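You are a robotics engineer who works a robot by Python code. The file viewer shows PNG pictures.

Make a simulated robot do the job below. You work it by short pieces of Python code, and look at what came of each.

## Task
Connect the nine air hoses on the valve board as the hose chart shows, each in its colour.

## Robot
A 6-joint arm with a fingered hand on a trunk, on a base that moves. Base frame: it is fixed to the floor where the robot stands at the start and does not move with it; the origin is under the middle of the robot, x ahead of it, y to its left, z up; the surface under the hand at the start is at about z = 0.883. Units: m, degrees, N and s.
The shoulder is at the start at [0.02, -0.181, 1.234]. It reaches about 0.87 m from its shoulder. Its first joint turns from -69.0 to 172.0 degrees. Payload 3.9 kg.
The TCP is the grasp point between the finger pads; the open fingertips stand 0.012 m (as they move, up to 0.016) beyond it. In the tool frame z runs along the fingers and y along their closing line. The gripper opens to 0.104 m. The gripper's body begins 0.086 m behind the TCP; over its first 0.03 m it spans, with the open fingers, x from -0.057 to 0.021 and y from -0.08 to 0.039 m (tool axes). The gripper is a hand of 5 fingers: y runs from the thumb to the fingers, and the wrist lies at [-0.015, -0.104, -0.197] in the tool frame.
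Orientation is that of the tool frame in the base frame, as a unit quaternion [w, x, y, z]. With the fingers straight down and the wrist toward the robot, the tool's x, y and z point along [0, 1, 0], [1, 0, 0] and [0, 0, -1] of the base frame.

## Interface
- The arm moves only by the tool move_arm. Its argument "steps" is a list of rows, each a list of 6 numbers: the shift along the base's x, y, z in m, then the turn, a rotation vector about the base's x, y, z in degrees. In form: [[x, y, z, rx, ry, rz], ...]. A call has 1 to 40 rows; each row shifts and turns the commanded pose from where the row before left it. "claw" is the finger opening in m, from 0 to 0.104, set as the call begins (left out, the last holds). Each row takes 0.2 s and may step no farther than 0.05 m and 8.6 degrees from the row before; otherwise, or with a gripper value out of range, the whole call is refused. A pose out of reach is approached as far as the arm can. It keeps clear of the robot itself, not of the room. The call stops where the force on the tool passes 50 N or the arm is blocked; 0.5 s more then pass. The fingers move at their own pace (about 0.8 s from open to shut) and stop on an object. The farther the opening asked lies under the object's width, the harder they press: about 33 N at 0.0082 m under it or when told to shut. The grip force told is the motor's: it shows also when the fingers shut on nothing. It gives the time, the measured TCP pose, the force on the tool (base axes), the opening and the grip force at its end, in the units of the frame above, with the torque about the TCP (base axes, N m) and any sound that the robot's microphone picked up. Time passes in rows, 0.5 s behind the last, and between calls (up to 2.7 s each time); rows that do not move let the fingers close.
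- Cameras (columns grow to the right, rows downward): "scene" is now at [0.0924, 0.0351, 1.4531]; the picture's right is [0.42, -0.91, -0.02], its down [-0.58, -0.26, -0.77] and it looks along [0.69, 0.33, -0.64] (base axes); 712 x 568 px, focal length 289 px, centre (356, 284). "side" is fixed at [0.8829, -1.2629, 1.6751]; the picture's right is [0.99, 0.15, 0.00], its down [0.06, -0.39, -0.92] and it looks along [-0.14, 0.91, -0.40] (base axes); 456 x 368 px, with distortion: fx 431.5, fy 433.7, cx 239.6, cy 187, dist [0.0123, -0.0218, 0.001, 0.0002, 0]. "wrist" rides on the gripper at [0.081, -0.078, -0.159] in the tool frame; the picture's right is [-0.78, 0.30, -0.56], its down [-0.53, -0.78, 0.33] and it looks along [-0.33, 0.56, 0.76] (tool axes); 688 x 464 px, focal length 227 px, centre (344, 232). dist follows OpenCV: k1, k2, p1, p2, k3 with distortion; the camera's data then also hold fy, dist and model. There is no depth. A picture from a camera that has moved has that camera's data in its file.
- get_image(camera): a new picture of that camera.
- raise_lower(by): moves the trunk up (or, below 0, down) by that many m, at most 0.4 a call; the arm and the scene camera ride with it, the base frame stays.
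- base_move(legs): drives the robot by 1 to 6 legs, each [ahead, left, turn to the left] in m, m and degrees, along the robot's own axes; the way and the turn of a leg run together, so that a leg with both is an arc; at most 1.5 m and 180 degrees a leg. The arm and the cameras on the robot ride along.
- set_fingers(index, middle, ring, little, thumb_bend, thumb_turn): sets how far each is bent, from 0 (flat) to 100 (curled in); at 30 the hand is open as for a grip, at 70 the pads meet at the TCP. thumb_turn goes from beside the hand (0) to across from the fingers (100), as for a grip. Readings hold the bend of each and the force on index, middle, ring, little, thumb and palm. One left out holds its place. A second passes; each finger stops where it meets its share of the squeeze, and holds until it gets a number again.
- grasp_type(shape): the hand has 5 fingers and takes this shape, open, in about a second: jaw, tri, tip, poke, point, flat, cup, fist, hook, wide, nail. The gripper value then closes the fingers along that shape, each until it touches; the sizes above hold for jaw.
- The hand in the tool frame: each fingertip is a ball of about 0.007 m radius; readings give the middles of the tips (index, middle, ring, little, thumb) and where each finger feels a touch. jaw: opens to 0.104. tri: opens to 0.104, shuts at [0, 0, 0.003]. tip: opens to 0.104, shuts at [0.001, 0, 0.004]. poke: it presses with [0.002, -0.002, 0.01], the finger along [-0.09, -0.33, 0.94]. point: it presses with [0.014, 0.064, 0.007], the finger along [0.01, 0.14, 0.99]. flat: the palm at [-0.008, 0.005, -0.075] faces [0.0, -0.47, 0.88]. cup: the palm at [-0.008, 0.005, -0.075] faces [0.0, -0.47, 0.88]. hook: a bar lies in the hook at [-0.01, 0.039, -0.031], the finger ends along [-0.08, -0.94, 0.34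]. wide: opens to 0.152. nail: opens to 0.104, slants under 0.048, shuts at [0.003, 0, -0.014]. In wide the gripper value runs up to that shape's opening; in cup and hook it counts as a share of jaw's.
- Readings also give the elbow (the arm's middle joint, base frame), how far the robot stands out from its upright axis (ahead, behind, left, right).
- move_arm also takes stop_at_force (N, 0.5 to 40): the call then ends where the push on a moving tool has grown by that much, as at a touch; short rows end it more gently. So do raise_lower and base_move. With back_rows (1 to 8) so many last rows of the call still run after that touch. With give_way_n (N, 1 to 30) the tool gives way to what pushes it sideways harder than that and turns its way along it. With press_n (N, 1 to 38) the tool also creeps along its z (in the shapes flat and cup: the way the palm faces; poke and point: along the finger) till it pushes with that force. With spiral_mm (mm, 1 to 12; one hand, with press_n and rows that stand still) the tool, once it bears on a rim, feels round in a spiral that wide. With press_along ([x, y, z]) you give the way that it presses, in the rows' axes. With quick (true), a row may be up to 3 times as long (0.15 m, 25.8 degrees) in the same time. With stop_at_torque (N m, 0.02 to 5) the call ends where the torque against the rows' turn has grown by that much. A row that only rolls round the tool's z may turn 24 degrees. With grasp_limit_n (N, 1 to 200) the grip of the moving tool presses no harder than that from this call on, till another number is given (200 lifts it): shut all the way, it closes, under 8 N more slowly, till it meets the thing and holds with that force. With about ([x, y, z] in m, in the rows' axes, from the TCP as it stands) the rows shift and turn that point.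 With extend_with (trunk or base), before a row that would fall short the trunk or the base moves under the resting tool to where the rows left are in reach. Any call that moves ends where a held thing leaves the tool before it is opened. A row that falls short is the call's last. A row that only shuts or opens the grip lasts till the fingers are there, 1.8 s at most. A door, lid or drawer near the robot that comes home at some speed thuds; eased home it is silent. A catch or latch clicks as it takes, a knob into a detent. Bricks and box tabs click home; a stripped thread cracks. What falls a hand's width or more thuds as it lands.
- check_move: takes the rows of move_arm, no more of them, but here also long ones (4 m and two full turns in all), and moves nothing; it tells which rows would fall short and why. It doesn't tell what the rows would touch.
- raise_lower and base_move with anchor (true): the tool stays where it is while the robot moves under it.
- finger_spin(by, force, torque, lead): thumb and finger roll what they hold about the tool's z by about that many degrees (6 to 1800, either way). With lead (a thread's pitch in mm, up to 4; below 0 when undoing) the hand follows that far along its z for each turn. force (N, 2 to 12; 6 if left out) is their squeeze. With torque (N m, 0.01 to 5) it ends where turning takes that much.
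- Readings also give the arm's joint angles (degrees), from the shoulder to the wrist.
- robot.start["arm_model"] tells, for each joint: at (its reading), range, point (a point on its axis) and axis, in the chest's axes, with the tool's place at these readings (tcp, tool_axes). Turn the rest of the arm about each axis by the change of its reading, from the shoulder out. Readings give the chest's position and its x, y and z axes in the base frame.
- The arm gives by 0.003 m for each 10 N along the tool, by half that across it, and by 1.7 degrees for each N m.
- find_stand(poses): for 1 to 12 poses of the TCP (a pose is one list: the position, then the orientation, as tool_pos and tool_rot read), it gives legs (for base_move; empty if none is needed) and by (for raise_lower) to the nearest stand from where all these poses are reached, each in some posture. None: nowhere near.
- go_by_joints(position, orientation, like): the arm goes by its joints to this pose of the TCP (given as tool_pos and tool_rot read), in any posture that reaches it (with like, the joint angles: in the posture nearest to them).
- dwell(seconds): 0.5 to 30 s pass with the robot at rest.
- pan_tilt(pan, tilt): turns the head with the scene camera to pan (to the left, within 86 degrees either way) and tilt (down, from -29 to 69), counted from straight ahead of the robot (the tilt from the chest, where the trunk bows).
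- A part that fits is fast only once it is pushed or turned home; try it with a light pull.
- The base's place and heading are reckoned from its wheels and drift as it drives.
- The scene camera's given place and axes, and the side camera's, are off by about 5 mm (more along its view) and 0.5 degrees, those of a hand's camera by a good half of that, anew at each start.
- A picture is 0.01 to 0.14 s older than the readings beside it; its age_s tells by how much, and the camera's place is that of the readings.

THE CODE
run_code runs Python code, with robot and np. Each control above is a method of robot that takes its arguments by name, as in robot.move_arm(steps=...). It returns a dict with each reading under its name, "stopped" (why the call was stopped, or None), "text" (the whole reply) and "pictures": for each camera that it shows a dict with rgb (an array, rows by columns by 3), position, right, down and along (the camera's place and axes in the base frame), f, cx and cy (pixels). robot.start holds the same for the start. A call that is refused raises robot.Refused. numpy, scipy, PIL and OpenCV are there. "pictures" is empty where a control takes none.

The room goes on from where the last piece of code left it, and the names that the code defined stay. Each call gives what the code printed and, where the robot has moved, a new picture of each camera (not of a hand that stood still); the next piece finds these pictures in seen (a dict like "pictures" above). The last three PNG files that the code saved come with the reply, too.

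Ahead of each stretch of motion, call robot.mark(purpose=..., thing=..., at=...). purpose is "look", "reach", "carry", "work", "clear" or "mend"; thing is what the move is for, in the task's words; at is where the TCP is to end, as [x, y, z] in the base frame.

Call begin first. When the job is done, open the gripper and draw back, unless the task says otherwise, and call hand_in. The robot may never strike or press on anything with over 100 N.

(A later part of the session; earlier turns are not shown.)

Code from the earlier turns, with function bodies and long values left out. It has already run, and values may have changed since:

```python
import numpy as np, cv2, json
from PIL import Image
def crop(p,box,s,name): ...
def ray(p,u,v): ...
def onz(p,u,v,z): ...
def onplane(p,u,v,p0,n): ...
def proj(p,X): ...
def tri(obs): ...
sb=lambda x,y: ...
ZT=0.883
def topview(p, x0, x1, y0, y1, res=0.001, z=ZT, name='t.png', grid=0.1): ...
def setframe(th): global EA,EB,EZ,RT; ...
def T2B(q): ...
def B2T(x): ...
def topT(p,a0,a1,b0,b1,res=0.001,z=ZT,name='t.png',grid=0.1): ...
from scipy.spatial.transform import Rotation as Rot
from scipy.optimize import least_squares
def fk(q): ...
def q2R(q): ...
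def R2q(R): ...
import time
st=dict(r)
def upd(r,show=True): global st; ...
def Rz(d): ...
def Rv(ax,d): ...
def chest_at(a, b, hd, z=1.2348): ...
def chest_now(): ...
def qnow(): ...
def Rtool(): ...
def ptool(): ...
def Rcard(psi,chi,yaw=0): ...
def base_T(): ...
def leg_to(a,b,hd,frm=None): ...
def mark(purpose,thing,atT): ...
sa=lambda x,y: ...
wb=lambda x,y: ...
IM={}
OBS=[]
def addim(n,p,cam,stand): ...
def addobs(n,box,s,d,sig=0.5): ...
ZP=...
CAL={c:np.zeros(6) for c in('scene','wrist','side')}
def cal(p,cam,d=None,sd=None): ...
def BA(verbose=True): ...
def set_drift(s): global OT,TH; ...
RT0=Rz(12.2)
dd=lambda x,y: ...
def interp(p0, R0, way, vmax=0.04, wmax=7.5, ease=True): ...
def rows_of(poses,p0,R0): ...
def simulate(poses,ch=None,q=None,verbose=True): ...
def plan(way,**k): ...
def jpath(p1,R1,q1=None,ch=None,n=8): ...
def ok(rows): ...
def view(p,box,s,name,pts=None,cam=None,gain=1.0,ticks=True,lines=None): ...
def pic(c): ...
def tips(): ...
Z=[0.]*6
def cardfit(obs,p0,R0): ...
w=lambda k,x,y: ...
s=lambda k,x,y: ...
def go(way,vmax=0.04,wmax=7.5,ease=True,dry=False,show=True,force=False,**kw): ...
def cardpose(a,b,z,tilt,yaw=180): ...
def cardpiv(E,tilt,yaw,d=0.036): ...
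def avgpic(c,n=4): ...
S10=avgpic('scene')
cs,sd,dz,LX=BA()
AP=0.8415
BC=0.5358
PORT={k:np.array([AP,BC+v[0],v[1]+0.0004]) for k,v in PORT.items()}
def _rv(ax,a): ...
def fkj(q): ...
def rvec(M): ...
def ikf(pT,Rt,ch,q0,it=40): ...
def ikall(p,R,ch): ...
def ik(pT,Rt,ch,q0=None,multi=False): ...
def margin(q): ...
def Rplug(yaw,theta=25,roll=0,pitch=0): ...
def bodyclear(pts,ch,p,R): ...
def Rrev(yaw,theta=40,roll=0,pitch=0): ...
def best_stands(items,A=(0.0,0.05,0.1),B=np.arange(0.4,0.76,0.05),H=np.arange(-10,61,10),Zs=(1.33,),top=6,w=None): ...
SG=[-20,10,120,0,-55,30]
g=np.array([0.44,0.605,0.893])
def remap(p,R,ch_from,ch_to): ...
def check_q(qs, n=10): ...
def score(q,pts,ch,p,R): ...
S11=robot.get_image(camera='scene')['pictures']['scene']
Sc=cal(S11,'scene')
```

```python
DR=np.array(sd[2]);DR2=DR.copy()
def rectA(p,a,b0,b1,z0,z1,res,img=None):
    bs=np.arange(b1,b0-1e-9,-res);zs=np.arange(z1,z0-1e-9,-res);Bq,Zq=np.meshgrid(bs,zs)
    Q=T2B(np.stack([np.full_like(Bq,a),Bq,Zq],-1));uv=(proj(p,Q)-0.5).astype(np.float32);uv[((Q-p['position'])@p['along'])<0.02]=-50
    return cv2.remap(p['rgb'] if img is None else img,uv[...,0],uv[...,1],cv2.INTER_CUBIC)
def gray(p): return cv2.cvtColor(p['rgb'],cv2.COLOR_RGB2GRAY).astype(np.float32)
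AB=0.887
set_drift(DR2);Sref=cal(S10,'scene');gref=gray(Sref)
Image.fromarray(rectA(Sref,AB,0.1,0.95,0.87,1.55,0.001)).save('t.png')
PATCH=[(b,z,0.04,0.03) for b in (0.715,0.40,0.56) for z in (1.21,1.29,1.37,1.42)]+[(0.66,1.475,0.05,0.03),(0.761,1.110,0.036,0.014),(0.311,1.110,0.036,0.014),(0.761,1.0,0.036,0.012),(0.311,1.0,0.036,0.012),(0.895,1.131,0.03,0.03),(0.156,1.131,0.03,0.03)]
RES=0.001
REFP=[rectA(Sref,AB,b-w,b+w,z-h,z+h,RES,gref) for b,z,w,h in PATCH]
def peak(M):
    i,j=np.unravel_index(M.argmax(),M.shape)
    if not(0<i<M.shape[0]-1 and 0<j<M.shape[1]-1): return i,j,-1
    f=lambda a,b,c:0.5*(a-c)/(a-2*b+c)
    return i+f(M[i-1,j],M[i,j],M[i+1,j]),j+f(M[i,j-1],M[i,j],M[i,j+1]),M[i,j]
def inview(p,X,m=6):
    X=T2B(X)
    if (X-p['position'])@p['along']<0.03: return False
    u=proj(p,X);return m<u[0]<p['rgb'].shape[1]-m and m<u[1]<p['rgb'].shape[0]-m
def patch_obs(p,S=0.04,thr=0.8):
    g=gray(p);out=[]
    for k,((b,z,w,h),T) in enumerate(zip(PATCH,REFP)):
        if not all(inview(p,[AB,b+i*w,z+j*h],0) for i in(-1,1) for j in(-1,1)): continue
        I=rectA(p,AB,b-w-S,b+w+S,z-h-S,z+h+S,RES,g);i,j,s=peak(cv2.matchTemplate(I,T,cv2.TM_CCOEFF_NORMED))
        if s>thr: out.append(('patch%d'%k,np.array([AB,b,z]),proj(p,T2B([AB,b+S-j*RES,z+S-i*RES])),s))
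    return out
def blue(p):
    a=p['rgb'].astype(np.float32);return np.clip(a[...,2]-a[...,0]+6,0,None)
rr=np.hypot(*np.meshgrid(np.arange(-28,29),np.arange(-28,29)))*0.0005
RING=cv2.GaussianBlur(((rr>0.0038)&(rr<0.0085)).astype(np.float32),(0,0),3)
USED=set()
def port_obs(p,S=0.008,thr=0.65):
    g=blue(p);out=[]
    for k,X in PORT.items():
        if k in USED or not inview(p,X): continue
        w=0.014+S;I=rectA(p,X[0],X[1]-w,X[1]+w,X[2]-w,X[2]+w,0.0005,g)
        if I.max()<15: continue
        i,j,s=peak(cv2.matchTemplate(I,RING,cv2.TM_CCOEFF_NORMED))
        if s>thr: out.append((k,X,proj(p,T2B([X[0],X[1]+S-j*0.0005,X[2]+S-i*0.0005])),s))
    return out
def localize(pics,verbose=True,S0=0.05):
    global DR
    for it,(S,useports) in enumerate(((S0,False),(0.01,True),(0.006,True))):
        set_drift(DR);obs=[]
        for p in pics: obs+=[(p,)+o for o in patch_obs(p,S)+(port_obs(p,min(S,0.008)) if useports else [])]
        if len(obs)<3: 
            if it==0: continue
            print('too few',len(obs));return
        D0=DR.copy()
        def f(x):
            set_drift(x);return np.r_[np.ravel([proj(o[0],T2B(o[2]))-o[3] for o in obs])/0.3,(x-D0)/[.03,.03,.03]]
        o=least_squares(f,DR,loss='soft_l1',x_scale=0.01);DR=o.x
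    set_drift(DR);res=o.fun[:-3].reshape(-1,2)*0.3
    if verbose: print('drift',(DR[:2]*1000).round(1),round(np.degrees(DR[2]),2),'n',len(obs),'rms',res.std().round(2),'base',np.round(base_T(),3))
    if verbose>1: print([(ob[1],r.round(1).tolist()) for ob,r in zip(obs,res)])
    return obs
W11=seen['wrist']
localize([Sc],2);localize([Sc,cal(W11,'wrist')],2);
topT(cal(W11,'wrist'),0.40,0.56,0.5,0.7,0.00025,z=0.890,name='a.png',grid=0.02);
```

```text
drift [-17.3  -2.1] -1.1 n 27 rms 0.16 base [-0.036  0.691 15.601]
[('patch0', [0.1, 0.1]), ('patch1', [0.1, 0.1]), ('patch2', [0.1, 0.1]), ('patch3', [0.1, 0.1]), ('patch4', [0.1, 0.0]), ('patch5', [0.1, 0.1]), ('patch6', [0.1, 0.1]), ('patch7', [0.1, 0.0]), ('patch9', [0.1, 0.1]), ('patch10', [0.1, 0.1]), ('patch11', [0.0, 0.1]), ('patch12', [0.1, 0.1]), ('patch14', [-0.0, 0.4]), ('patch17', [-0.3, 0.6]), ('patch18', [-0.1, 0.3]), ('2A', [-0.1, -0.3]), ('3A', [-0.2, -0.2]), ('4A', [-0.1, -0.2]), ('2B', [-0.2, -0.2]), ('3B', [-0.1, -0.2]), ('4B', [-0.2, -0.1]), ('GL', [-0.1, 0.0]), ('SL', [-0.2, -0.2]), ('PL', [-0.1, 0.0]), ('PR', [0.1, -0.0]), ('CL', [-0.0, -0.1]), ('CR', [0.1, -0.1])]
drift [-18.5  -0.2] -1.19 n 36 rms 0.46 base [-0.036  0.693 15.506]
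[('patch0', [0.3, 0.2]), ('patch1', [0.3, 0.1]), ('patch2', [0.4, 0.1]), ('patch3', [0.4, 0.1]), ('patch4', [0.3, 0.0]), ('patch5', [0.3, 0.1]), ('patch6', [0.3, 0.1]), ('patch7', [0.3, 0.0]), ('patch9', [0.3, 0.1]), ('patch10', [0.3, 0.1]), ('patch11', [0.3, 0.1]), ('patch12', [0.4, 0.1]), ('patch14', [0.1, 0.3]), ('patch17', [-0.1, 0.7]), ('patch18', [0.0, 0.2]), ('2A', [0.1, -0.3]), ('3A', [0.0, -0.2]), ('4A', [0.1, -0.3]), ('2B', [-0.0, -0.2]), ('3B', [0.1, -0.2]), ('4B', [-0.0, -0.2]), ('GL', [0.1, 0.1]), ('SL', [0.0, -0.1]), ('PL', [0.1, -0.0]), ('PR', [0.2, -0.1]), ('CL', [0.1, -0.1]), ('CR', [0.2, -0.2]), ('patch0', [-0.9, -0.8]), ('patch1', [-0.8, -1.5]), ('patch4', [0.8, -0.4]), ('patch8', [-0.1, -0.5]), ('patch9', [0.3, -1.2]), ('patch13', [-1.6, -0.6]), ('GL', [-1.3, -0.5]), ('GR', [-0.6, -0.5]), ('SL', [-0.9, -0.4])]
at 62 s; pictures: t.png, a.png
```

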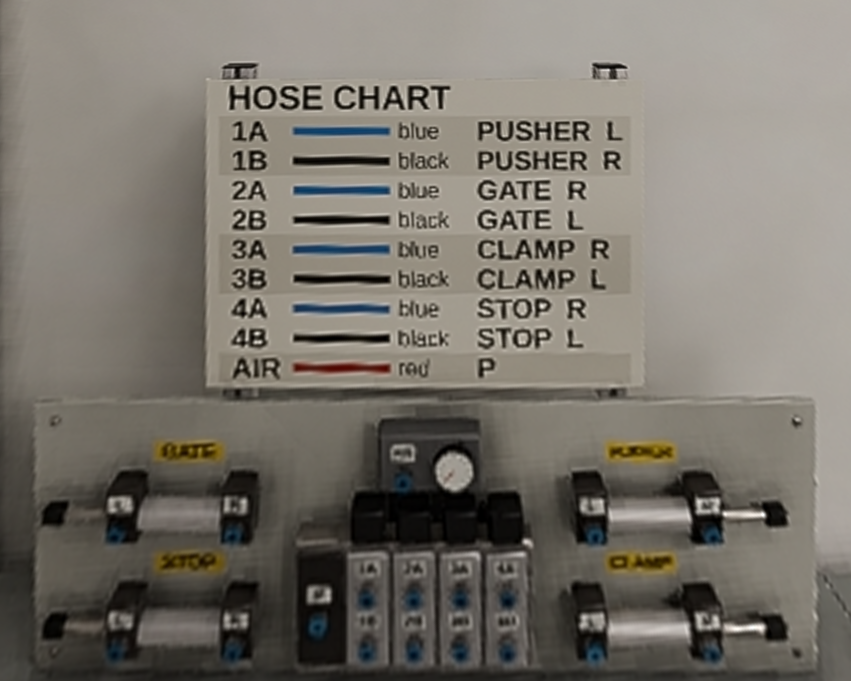

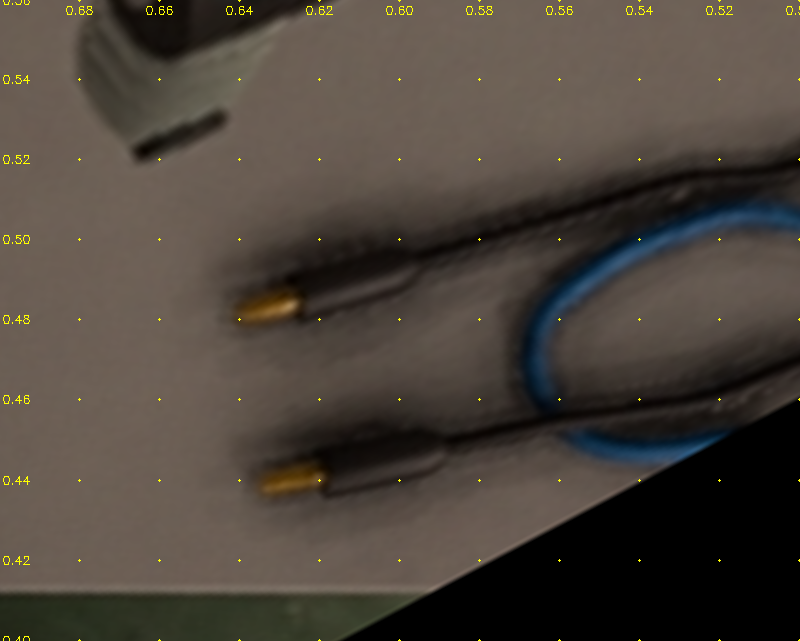

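```python
def jpath(p1,R1,q1=None,ch=None,n=8):
    ch=ch or chest_now();q0=qnow();cp,C=ch
    q1,e,_=ikf(p1,R1,ch,q0 if q1 is None else q1)
    if e>0.002: raise RuntimeError('jpath ik err %f'%e)
    def F(q):
        p,R,_,_=fkj(q);return C@p+cp,C@R
    pa,Ra=F(q0);dp=ptool()-pa;dR=rvec(Rtool()@Ra.T);way=[]
    for k in range(1,n+1):
        s=k/n;p,R=F(q0+(q1-q0)*s);way.append((p+dp*(1-s),Rot.from_rotvec(dR*(1-s)).as_matrix()@R))
    way[-1]=(np.array(p1,float),R1);return way
g=np.array([0.4447,0.6043,0.894]);Rg=Rplug(102.6)
way=jpath(g+[0,0,0.05],Rg);print(np.array([w[0] for w in way]))
r=go(way,claw=0.034);print(r['fingertips'])
Wg=cal(robot.get_image(camera='wrist')['pictures']['wrist'],'wrist')
topT(Wg,0.40,0.52,0.54,0.68,0.0002,z=0.890,name='a.png',grid=0.02);
```

```text
[[0.5418 0.6892 1.1456]
 [0.5375 0.6763 1.111 ]
 [0.5295 0.6634 1.078 ]
 [0.5182 0.6507 1.0467]
 [0.5038 0.6382 1.0176]
 [0.4866 0.6263 0.9906]
 [0.4667 0.6149 0.9661]
 [0.4447 0.6043 0.944 ]]
rows 9 err 0.0 qmin [  -2.   -4.  110.   11. -106.   15.] qmax [ 40.  18. 118.  32. -73.  21.] qend [ -2.  18. 118.  32. -73.  21.] step 6.0 elbow minz 1.025 wrist max a,b 0.446 0.593
t 64.4 stop None T [0.4468 0.6023 0.9448] F [ 0.1204  0.0741 -0.2   ] M [ 0.0195 -0.0046  0.01  ] gap 0.032 gf 0.0 ff [0.0, 0.0, 0.1, 0.0, 0.0, 0.0] q [-1.7, 17.3, 0.0, 118.6, 31.4, -73.4, 21.7]
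{"joints allow a turn about the tool's z of": [80.0, -110.0]}
[[0.0001, 0.0247, 0.004], [-0.0087, -0.0044, -0.0472], [-0.0251, -0.0076, -0.0554], [-0.0369, -0.0082, -0.0621], [-0.0003, -0.0243, 0.0027]]
at 64 s; pictures: scene, wrist, side, a.png
```

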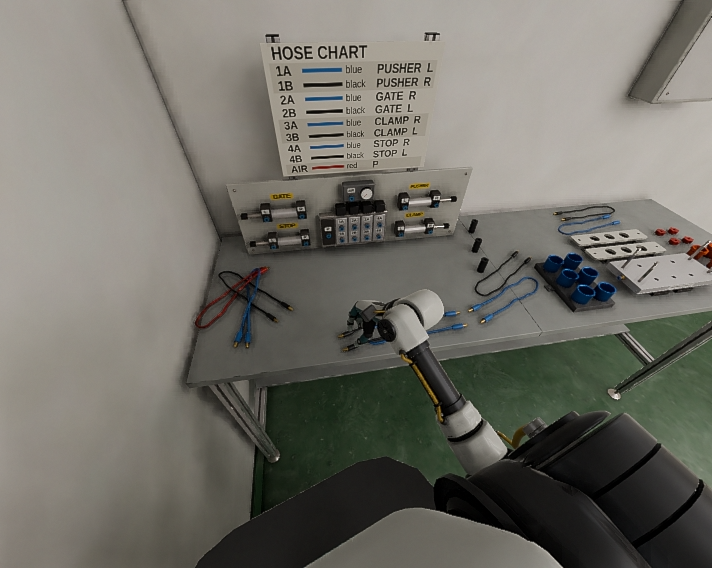

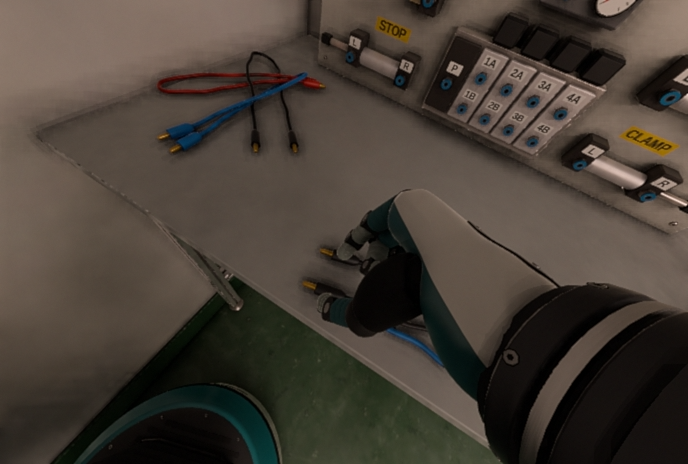

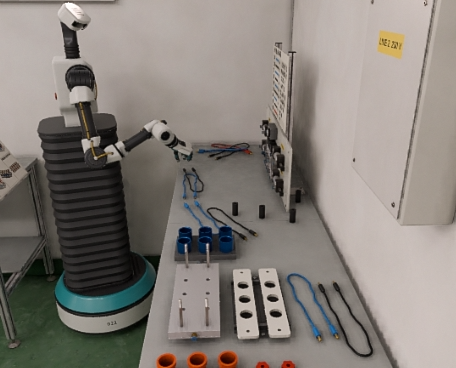

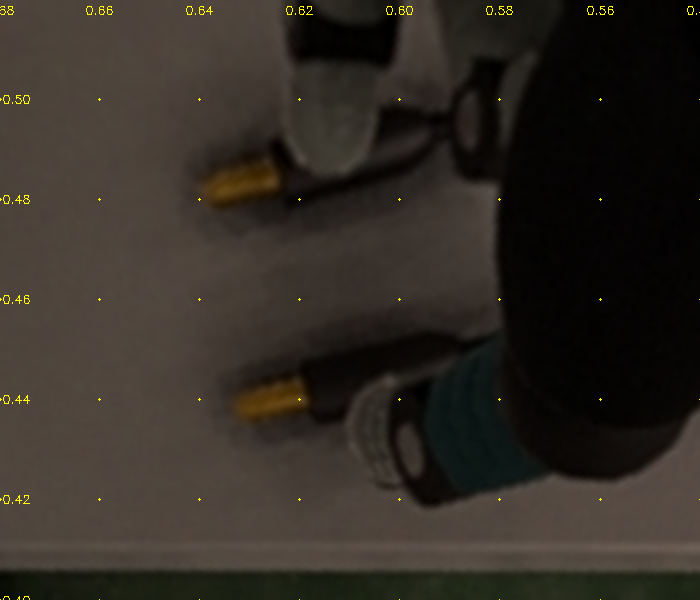

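```python
from scipy.sparse import lil_matrix
STD={0:np.zeros(3),1:np.array(sd[1]),2:np.array(sd[2]),3:DR.copy()}
REN=dict(A1='1A',A2='2A',A3='3A',A4='4A',B1='1B',B2='2B',B3='3B',B4='4B')
OBS=[(o[0],REN.get(o[1],o[1]))+tuple(o[2:]) for o in OBS]
OBS=[o for o in OBS if not(o[1] in PORT and o[0]!='W5') and not (o[0]=='S' and o[1]=='eS') and o[1]!='sBL']
def autoadd(n,p,cam,stand,ports=True,add=True):
    if add: addim(n,p,cam,stand)
    keep=DR.copy();set_drift(STD[stand]);pc=cal(p,cam);k=0
    for o in patch_obs(pc,0.008,0.85): OBS.append((n,o[0],o[2][0],o[2][1],0.2 if cam=='scene' else 0.4));k+=1
    if ports:
        for o in port_obs(pc,0.006,0.7): OBS.append((n,o[0],o[2][0],o[2][1],0.2 if cam=='scene' else 0.3));k+=1
    set_drift(keep);return k
Wg_raw=seen['wrist'];S12=seen['scene']
print([autoadd(n,IM[n][0],IM[n][1],IM[n][2],ports=n!='W5',add=False) for n in ('S','S3','W3','S10','W10','W5')])
print(autoadd('S12',S12,'scene',3),autoadd('W11',W11,'wrist',3),autoadd('W12',Wg_raw,'wrist',3))
set_drift(DR)
for n,p,d in (('W12',Wg,dict(t1=(0.438,0.6325),t2=(0.4815,0.6395))),('W11',cal(W11,'wrist'),dict(t1=(0.4385,0.635),t2=(0.4815,0.641)))):
    for k,v in d.items(): u=proj(p,T2B([*v,0.890]));OBS.append((n,k,u[0],u[1],0.6))
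OBS.append(('W12','eL',36,131,1.));OBS.append(('W11','eL',89,289,1.))
PG={k:PORT[k]-[AP,BC,0.9394] for k in PORT}
def BA2(verbose=True):
    names=sorted({o[1] for o in OBS});names=[n for n in names if sum(o[1]==n for o in OBS)>1 or n in PORT]
    obs=[o for o in OBS if o[1] in names];stands=sorted({v[2] for v in IM.values()}-{0});cams=['scene','wrist','side'];ims=list(IM)
    def X0f(n):
        if n in PORT: return RT0@PORT[n]
        if n.startswith('patch'): b,z,_,_=PATCH[int(n[5:])];return RT0@np.array([AB,b,z])
        return LX[n] if n in LX else tri([(cal(IM[o[0]][0],IM[o[0]][1],None,STD[IM[o[0]][2]]),o[2],o[3]) for o in obs if o[1]==n])[0]
    X0=np.array([X0f(n) for n in names]);ns=len(stands);ni=len(ims)
    k1=18+3*ns;k2=k1+6*ni;k3=k2+7
    x0=np.r_[np.ravel([CAL[c] for c in cams]),np.ravel([STD[s] for s in stands]),np.zeros(6*ni),np.zeros(7),X0.ravel()]
    pr=np.r_[[.004,.004,.008]+[np.radians(.5)]*3,[.0025,.0025,.004]+[np.radians(.3)]*3,[.004,.004,.008]+[np.radians(.4)]*3,[.1,.1,.1]*ns,([.0004]*3+[np.radians(.06)]*3)*ni,[.003,.01,.01,.005,.02,.01,.01]]
    byim={n:[i for i,o in enumerate(obs) if o[0]==n] for n in ims};idx=np.array([names.index(o[1]) for o in obs]);UV=np.array([o[2:4] for o in obs]);SG_=np.array([o[4] for o in obs])[:,None]
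    ip=[i for i,n in enumerate(names) if n in PORT];ipa=[i for i,n in enumerate(names) if n.startswith('patch')];iz=[i for i,n in enumerate(names) if n in ZP]
    G=np.array([PG[names[i]] for i in ip]);ch_=np.array([int(names[i][5:])<13 for i in ipa])
    def f(x):
        X=x[k3:].reshape(-1,3);res=np.zeros((len(obs),2));dz,da,db,dzp,yw,dch,dbd=x[k2:k3]
        for j,n in enumerate(ims):
            p,c,s=IM[n];i=byim[n]
            if i:
                ci=cams.index(c);q=cal(p,c,x[6*ci:6*ci+6]+x[k1+6*j:k1+6*j+6],None if s==0 else x[18+3*stands.index(s):][:3]);res[i]=proj(q,X[idx[i]])-UV[i]
        XT=X@RT0;M=G+[0.8415+da,0.5358+db,0.9394+dzp];M[:,0]-=yw*G[:,1]
        pa=XT[ipa,0]-(0.887+np.where(ch_,dch,dbd)-yw*(XT[ipa,1]-0.5358))
        return np.r_[(res/SG_).ravel(),x[:k3]/pr,((XT[ip]-M)/[.0005,.0007,.0005]).ravel(),pa/0.0007,[(X[i,2]-ZT-dz-ZP[names[i]][0])/ZP[names[i]][1] for i in iz]]
    o=least_squares(f,x0,loss='soft_l1',x_scale=0.01,max_nfev=25);x=o.x
    cs={c:x[6*i:6*i+6] for i,c in enumerate(cams)};sd={s:x[18+3*i:21+3*i] for i,s in enumerate(stands)};X=dict(zip(names,x[k3:].reshape(-1,3)))
    res=o.fun[:2*len(obs)].reshape(-1,2);cov=np.sqrt(np.diag(np.linalg.pinv(o.jac.T@o.jac)))
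    if verbose:
        for i,c in enumerate(cams): print(c,(cs[c][:3]*1000).round(1),np.degrees(cs[c][3:]).round(2),'+-',(cov[6*i:6*i+3]*1000).round(1),np.degrees(cov[6*i+3:6*i+6]).round(2))
        print({s:((v[:2]*1000).round(1).tolist(),round(np.degrees(v[2]),2)) for s,v in sd.items()},'rms',res.std());print('dz,da,db,dzp,yaw,dchart,dboard',x[k2:k3]*1000,'+-',cov[k2:k3]*1000)
        print([(ob[0],ob[1],r.round(1).tolist()) for ob,r in zip(obs,res) if np.abs(r).max()>3])
    return cs,sd,x[k2:k3],X
for i in range(1,13): ZP['t%d'%i]=(0.007,0.0012)
t0=time.time();cs,sd,gl,LX2=BA2();print(time.time()-t0)
for k in PORT: print(k,(LX2[k]@RT0-PORT[k])*1000)
```

```text
[15, 21, 11, 37, 9, 2]
34 9 14
scene [  0.5  -0.6 -12.4] [-0.67  0.58 -0.11] +- [1.3 1.6 1.3] [0.09 0.11 0.08]
wrist [ 0.9 -0.3 -1.2] [-0.02  0.19 -0.13] +- [1.2 1.2 1.4] [0.08 0.08 0.09]
side [-0.2 -0.6 -1.4] [ 0.02 -0.05 -0.04] +- [3.6 3.6 6.1] [0.14 0.14 0.24]
{1: ([-6.0, 0.5], np.float64(-0.38)), 2: ([-3.3, 6.5], np.float64(-0.01)), 3: ([-18.4, 1.0], np.float64(-1.15))} rms 0.5606238879351008
dz,da,db,dzp,yaw,dchart,dboard [-1.0252  2.1229 -0.3499 -0.1408 -4.0294  6.0779 -0.1884] +- [1.5058 1.918  1.6225 1.4797 2.4807 1.9802 2.0456]
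[('W12', 'eL', [-0.0, 3.6])]
8.13792634010315
1A [ 2.1251 -0.2471 -0.106 ]
2A [ 2.1759 -0.4316 -0.1629]
3A [ 1.8762 -0.3062 -0.0788]
4A [ 1.6454 -0.3287 -0.0566]
1B [ 2.2629 -0.3541 -0.157 ]
2B [ 2.0366 -0.4711 -0.1372]
3B [ 1.898  -0.3401  0.0294]
4B [ 1.7548 -0.2072 -0.1374]
P [ 2.3166 -0.4078 -0.4238]
AIR [ 1.8827 -0.4759 -0.5126]
GL [ 3.5798 -0.4682 -0.0205]
GR [ 2.9743 -0.426  -0.1007]
SL [ 3.2228 -0.2884 -0.2814]
SR [ 2.8748 -0.371  -0.3155]
PL [ 1.5141 -0.4059 -0.014 ]
PR [ 1.1811 -0.1104  0.0409]
CL [ 1.6364 -0.4425 -0.1041]
CR [ 0.9839 -0.2048 -0.0935]
at 64 s; pictures: none, as the robot has not moved
```

```python
def apply_BA(cs,sd,gl,X,cur):
    global DR,PORT,PATCH3,REFP,Sref,ZT2
    CAL.update(cs);STD.update(sd);dz,da,db,dzp,yw,dch,dbd=gl
    PORT={k:PG[k]+[0.8415+da-yw*PG[k][1],0.5358+db,0.9394+dzp] for k in PG}
    set_drift(STD[2]);Sref=cal(S10,'scene');g=gray(Sref)
    PATCH3=[X['patch%d'%k]@RT0 if 'patch%d'%k in X else np.array([AB,PATCH[k][0],PATCH[k][1]]) for k in range(len(PATCH))]
    REFP=[rectA(Sref,P_[0],P_[1]-w,P_[1]+w,P_[2]-h,P_[2]+h,RES,g) for P_,(b,z,w,h) in zip(PATCH3,PATCH)]
    DR=np.array(STD[cur]);set_drift(DR)
def patch_obs(p,S=0.04,thr=0.8):
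    g=gray(p);out=[]
    for k,((a,b,z),(_,_,w,h),T) in enumerate(zip(PATCH3,PATCH,REFP)):
        if not all(inview(p,[a,b+i*w,z+j*h],0) for i in(-1,1) for j in(-1,1)): continue
        I=rectA(p,a,b-w-S,b+w+S,z-h-S,z+h+S,RES,g);i,j,s=peak(cv2.matchTemplate(I,T,cv2.TM_CCOEFF_NORMED))
        if s>thr: out.append(('patch%d'%k,np.array([a,b,z]),proj(p,T2B([a,b+S-j*RES,z+S-i*RES])),s))
    return out
apply_BA(cs,sd,gl,LX2,3)
Wg=cal(Wg_raw,'wrist');localize([cal(S12,'scene'),Wg],1,0.01)
def brass(p,near,z=0.890,w=0.02,res=0.0002):
    # brass tip in the plane z: centre and axis
    im=topT(p,near[0]-w,near[0]+w,near[1]-w,near[1]+w,res,z=z,name=None,grid=0).astype(float)
    m=(im[...,0]-im[...,2])/(im[...,0]+im[...,2]+20);M=(m>0.33).astype(np.uint8)
    n,L,stt,ce=cv2.connectedComponentsWithStats(M);k=1+np.argmax(stt[1:,4]);yy,xx=np.nonzero(L==k)
    Pn=np.stack([near[0]+w-yy*res,near[1]+w-xx*res],1);c=Pn.mean(0);ev,V=np.linalg.eigh(np.cov(Pn.T));return c,np.degrees(np.arctan2(V[1,1],V[0,1]))%180,np.sqrt(ev*12)
def topT(p,a0,a1,b0,b1,res=0.001,z=ZT,name='t.png',grid=0.1,gain=1):
    xs=np.arange(a1,a0,-res);ys=np.arange(b1,b0,-res);Y,X=np.meshgrid(ys,xs)
    Q=T2B(np.stack([X,Y,np.full_like(X,z)],-1));uv=(proj(p,Q)-0.5).astype(np.float32);uv[((Q-p['position'])@p['along'])<0.01]=-10
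    im=cv2.remap(p['rgb'],uv[...,0],uv[...,1],cv2.INTER_CUBIC)
    if gain!=1: im=(255*np.clip(im/255.*gain,0,1)**0.8).astype(np.uint8)
    if grid:
        for gx in np.arange(np.ceil(a0/grid)*grid,a1,grid): cv2.putText(im,'%.2f'%gx,(2,int((a1-gx)/res)+4),0,0.4,(255,255,0))
        for gy in np.arange(np.ceil(b0/grid)*grid,b1,grid):
            c=int(round((b1-gy)/res));cv2.putText(im,'%.2f'%gy,(c-14,14),0,0.4,(255,255,0))
            for gx in np.arange(np.ceil(a0/grid)*grid,a1,grid): cv2.circle(im,(c,int(round((a1-gx)/res))),1,(255,255,0),-1)
    if name: Image.fromarray(im).save(name)
    return im
c,ang,sz=brass(Wg,(0.44,0.626));print(c,ang,sz)
def dirv(yaw,pitch=0): return np.array([np.cos(np.radians(yaw))*np.cos(np.radians(pitch)),np.sin(np.radians(yaw))*np.cos(np.radians(pitch)),np.sin(np.radians(pitch))])
g=np.r_[c,0.894]-dirv(102.6)*(0.007+0.016);g-=Rg[:,2]*[1,1,0]*0.0035;print(g)
r=go([(g+[0,0,0.004],Rg)],vmax=0.025)
r=go([(g+[0,0,-0.005],Rg)],vmax=0.003,ease=False,stop_at_force=2)
print(tips())
```

```text
drift [-20.7   2.7] -1.27 n 51 rms 0.33 base [-0.037  0.697 15.431]
[0.441  0.6274] 103.62345550291819 [0.0073 0.0149]
[0.4464 0.6035 0.894 ]
rows 4 err 0.0 qmin [ -3.  16. 111.  32. -72.  16.] qmax [ -1.  17. 117.  32. -67.  21.] qend [ -3.  16. 111.  32. -67.  16.] step 3.0 elbow minz 1.022 wrist max a,b 0.366 0.487
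t 65.7 stop None T [0.4459 0.6057 0.8965] F [0.0425 0.6068 0.    ] M [-0.0222  0.0362  0.01  ] gap 0.032 gf 0.1 ff [0.1, 0.0, 0.0, 0.1, 0.0, 0.1] q [-2.9, 15.0, 0.0, 111.7, 30.9, -67.3, 16.0]
{"joints allow a turn about the tool's z of": [100.0, -120.0]}
rows 3 err 0.0 qmin [ -3.  15. 109.  31. -66.  15.] qmax [ -3.  15. 110.  32. -65.  15.] qend [ -3.  15. 109.  32. -65.  15.] step 1.0 elbow minz 1.021 wrist max a,b 0.366 0.488
t 67.0 stop stopped in row 3: the force on the tool changed by as much as was asked; the commanded pose now lies on the row's line, as far along as the tool got T [0.446  0.6029 0.8923] F [0.  0.  1.6] M [0.0167 0.0268 0.02  ] gap 0.0327 gf 0.0 ff [0.0, 0.0, 0.0, 0.1, 0.9, 0.1] q [-3.4, 15.4, 0.0, 111.2, 31.4, -65.9, 16.3]
{'touch': [None, None, None, None, [-0.005, -0.0274, 0.012]], "joints allow a turn about the tool's z of": [100.0, -120.0], 'stopped in row 3': "the force on the tool changed by as much as was asked; the commanded pose now lies on the row's line, as far along as the tool got"}
[[0.4698 0.61   0.8887]
 [0.4478 0.5747 0.9313]
 [0.4486 0.5561 0.9318]
 [0.4509 0.5428 0.9328]
 [0.4221 0.5986 0.8898]]
at 67 s; pictures: scene, wrist, side
```

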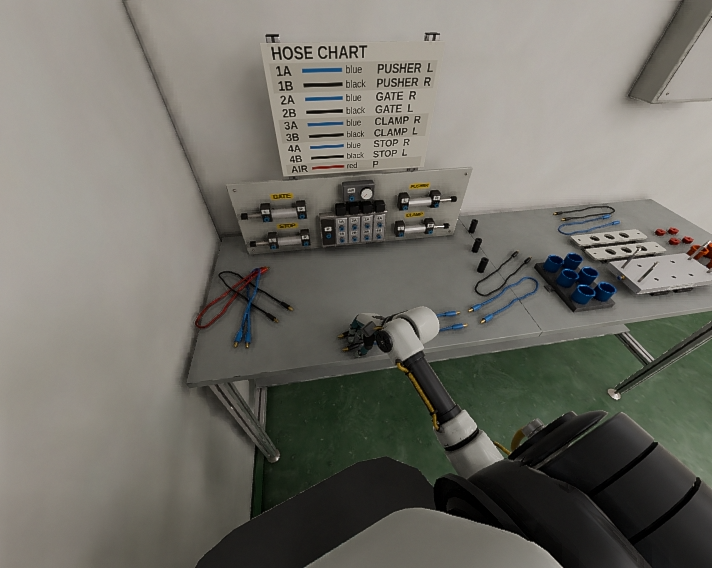

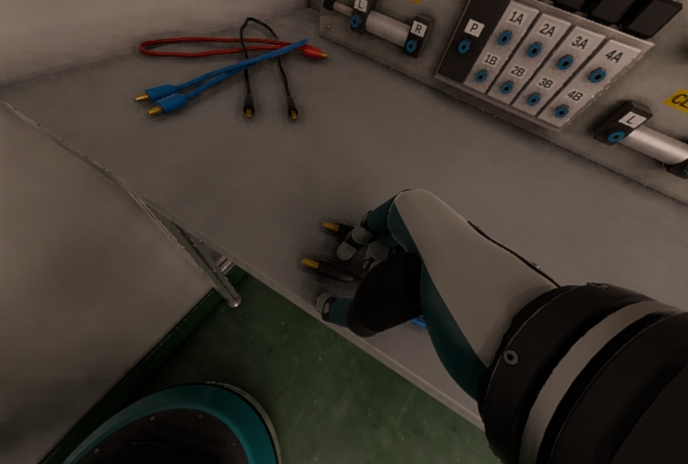

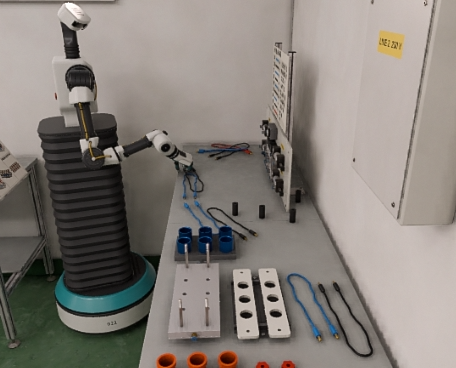

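```python
print('table by touch',ptool()+Rtool()@np.array(st['touch'][4]))
W13=pic('wrist');print(brass(W13,(0.44,0.626),0.888))
r=upd(robot.move_arm(steps=[[0,0,0.0007,0,0,0],Z,Z],claw=0.0));print(r['fingertips'],tips()[[0,4]])
W14=cal(robot.get_image(camera='wrist')['pictures']['wrist'],'wrist');print(brass(W14,(0.44,0.626),0.888))
Image.fromarray(np.hstack([view(W13,(280,200,400,330),6,None,gain=2.5),view(W14,(280,200,400,330),6,None,gain=2.5)])).save('a.png')
```

```text
table by touch [0.4191 0.5976 0.8794]
(array([0.441, 0.629]), np.float64(105.54456373215929), array([0.008 , 0.0149]))
t 69.2 stop None T [0.4458 0.6041 0.894 ] F [-0.1904 -0.3657  1.5   ] M [ 0.    0.   -0.01] gap 0.0045 gf 33.3 ff [27.2, 0.0, 0.0, 0.0, 28.0, 0.0] q [-3.4, 15.2, 0.0, 111.4, 31.2, -66.1, 16.3]
{'mean force': [-0.29, -0.18, 1.19], 'touch': [[-0.0004, 0.0049, 0.0048], None, None, None, [-0.0016, -0.0069, 0.0042]], "joints allow a turn about the tool's z of": [100.0, -120.0]}
[[0.0009, 0.0085, 0.0043], [-0.0085, -0.0035, -0.0551], [-0.0254, -0.007, -0.0632], [-0.036, -0.007, -0.0673], [0.0004, -0.0109, 0.0024]] [[0.4535 0.6085 0.8905]
 [0.4348 0.6031 0.892 ]]
(array([0.4359, 0.6265]), np.float64(111.55497709805248), array([0.0076, 0.0155]))
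at 69 s; pictures: scene, wrist, side, a.png
```

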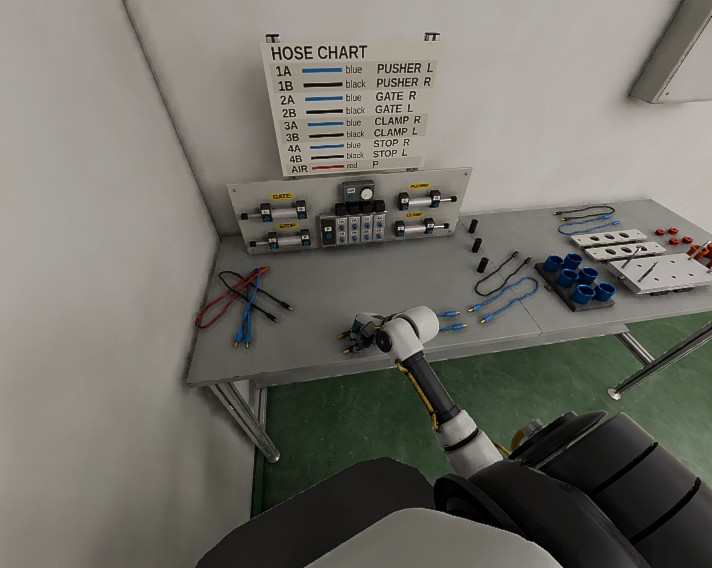

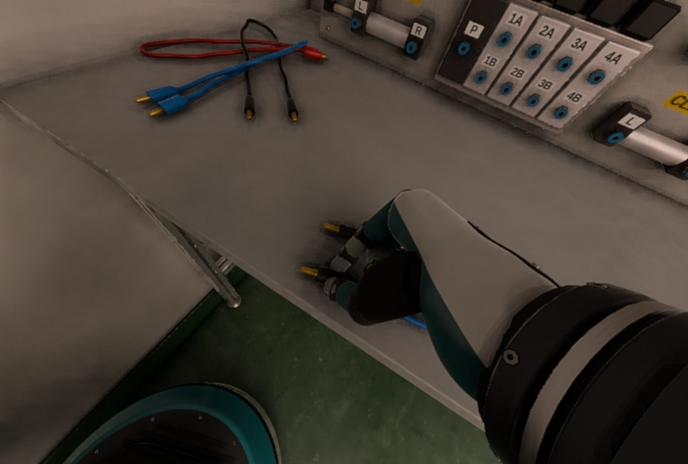

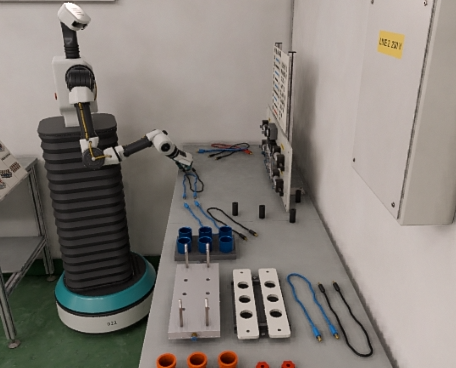

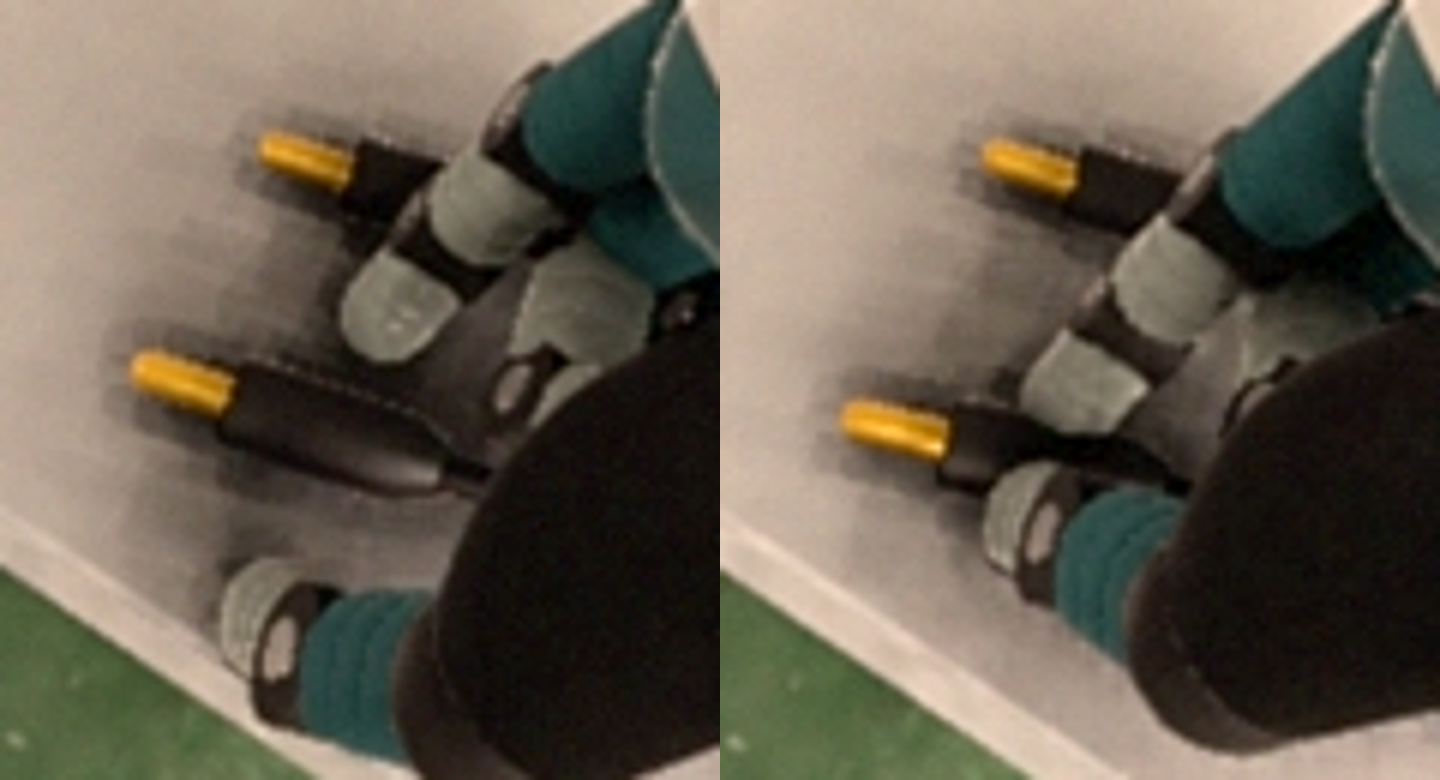

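```python
mark('carry','black hose, first plug to CLAMP L',PORT['CL']-[0.02,0,0])
p=ptool()
r=go([(p+[0,0,0.06],Rtool()),([0.50,0.52,1.08],Rplug(80,pitch=10)),([0.56,0.45,1.22],Rplug(55,pitch=25))],vmax=0.03);print(r['fingertips'])
W15=cal(robot.get_image(camera='wrist')['pictures']['wrist'],'wrist')
Image.fromarray(np.hstack([view(W14,(280,200,400,330),6,None,gain=2.5),view(W15,(280,200,400,330),6,None,gain=2.5)])).save('a.png')
```

```text
rows 15 err 0.123 qmin [-13.  16. 112.  32. -73.  17.] qmax [  4.  78. 126.  42. -43. 105.] qend [  4.  70. 124.  41. -58. 105.] step 19.0 elbow minz 1.022 wrist max a,b 0.389 0.486
would fall short: row 11, 12, 13, 14, 15 (row 11: the arm can't take that pose from this posture; short by 0.015 m and 3.0 degrees; the last pose is in reach with the trunk moved by -0.15 m; with extend_with the robot looks for a place from which the rows are in reach)
fingertips at the last pose, as now bent (base frame): [[0.469, 0.565, 1.218], [0.439, 0.521, 1.249], [0.43, 0.508, 1.242], [0.426, 0.497, 1.236], [0.45, 0.57, 1.219]]
Traceback (most recent call last):
  File "code47", line 4, in <module>
    r=go([(p+[0,0,0.06],Rtool()),([0.50,0.52,1.08],Rplug(80,pitch=10)),([0.56,0.45,1.22],Rplug(55,pitch=25))],vmax=0.03);print(r['fingertips'])
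  File "code25", line 12, in go
    if not good and not force: raise RuntimeError('not moved')
                               ^^^^^^^^^^^^^^^^^^^^^^^^^^^^^^^
RuntimeError: not moved
at 69 s; pictures: scene, wrist, side
```

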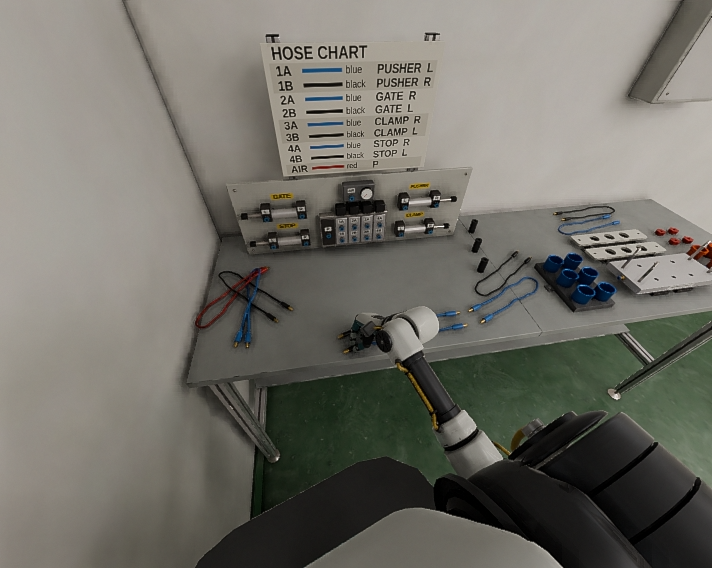

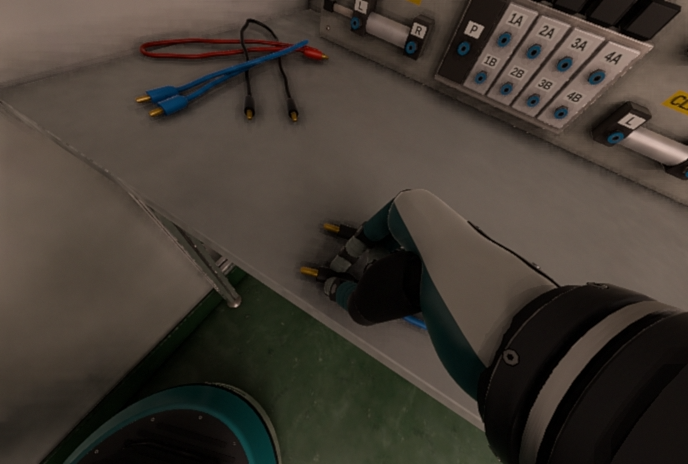

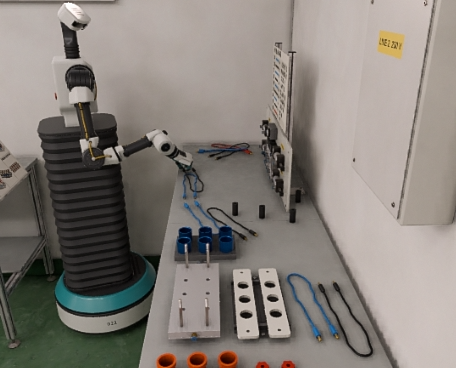

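```python
r=go([(p+[0,0,0.06],Rtool()),([0.51,0.55,1.08],Rplug(62,pitch=10)),([0.57,0.47,1.22],Rplug(22,pitch=25))],vmax=0.03);print(r['fingertips'])
W15=cal(robot.get_image(camera='wrist')['pictures']['wrist'],'wrist')
Image.fromarray(np.hstack([view(W14,(280,200,400,330),6,None,gain=2.5),view(W15,(280,200,400,330),6,None,gain=2.5)])).save('a.png')
```

```text
rows 15 err 0.0 qmin [ -3.  16. 112. -17. -97.  17.] qmax [ 28.  22. 127.  32. -67.  90.] qend [ 28.  16. 119. -17. -97.  90.] step 9.0 elbow minz 1.022 wrist max a,b 0.382 0.507
t 73.4 stop None T [0.569  0.4715 1.2193] F [ 0.6301  0.0547 -0.7   ] M [ 0.0194 -0.0047  0.02  ] gap 0.0045 gf 32.6 ff [26.3, 0.0, 0.1, 0.0, 25.3, 0.1] q [28.3, 16.0, 0.0, 120.4, -17.2, -98.6, 88.7]
{'touch': [[0.0014, 0.0054, 0.005], None, None, None, [0.0036, -0.0067, 0.0037]], "joints allow a turn about the tool's z of": [20.0, -70.0]}
[[0.0009, 0.0085, 0.0043], [-0.008, -0.0025, -0.0593], [-0.0245, -0.0051, -0.0659], [-0.0369, -0.0047, -0.0708], [0.0064, -0.0102, 0.0021]]
at 74 s; pictures: scene, wrist, side, a.png
```

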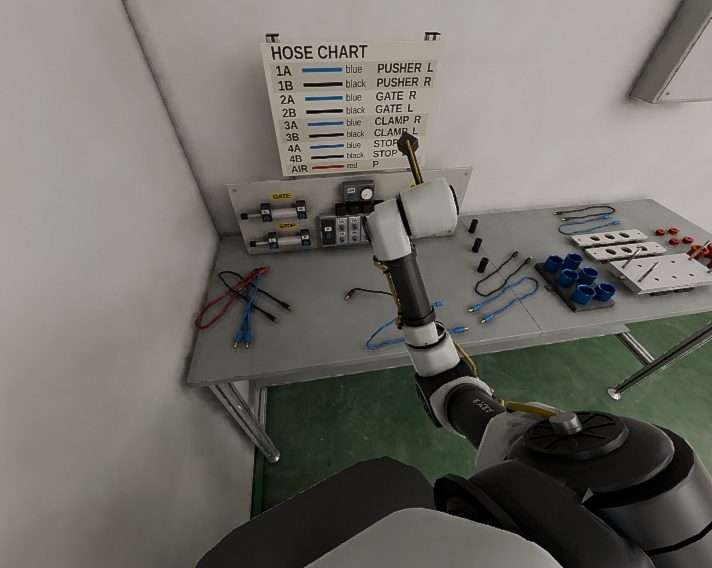

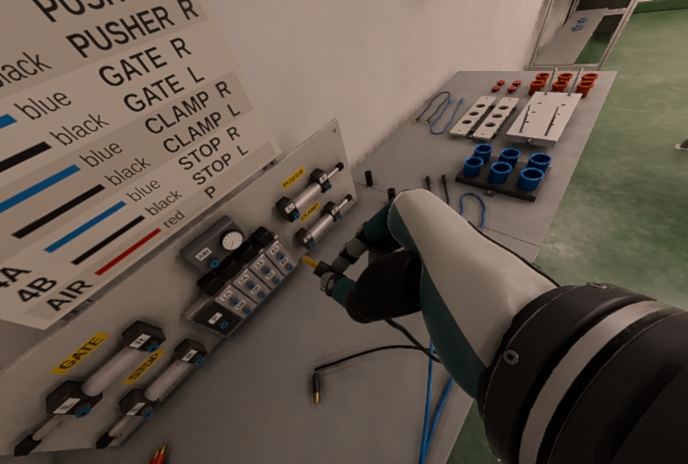

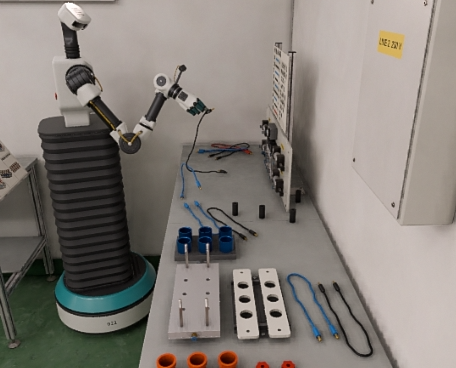

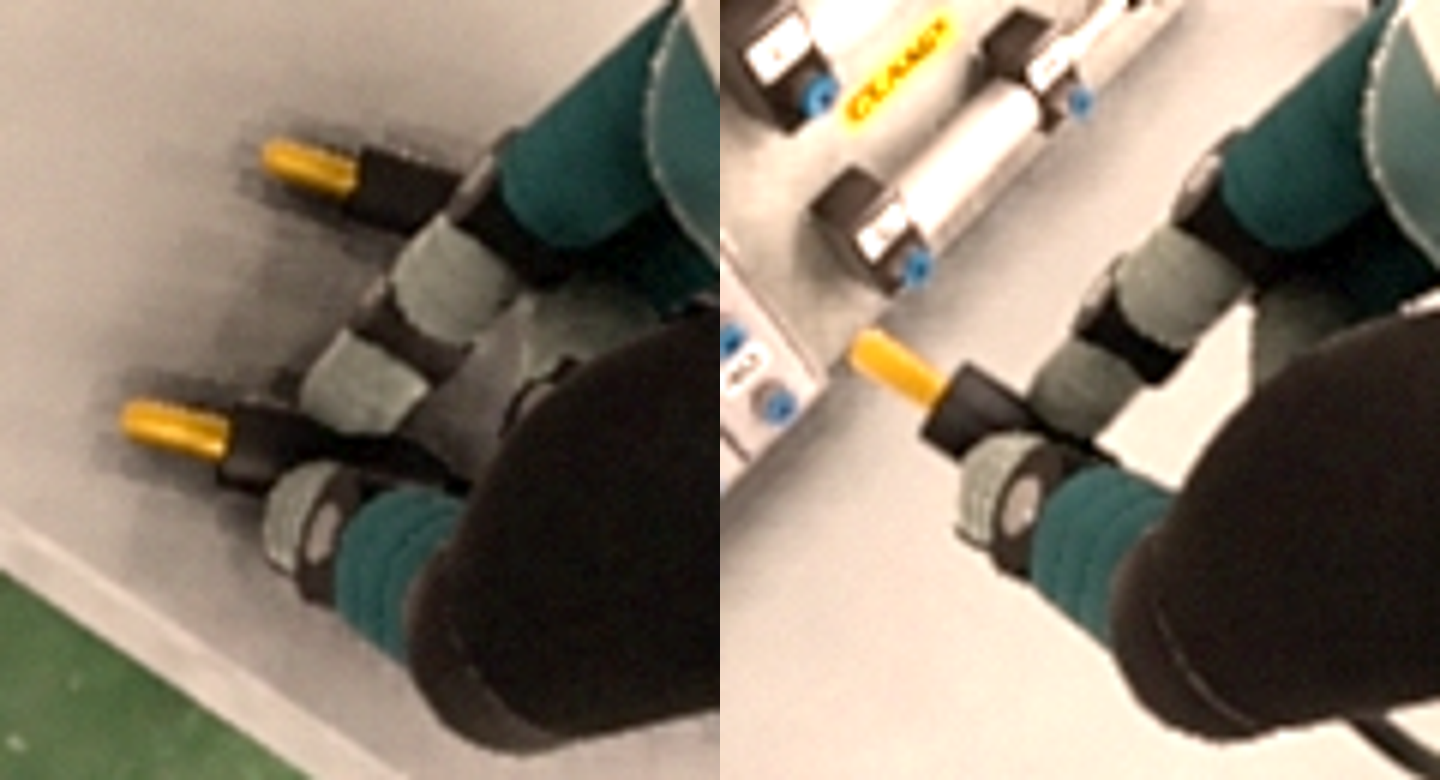

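```python
S15=pic('scene');D15=pic('side')
view(S15,(320,230,540,370),6,'a.png',gain=1.4);view(D15,(150,80,270,250),7,'b.png',gain=1.2);view(W15,(270,280,500,464),5,'t.png',gain=2);
```

```text
at 74 s; pictures: a.png, b.png, t.png
```

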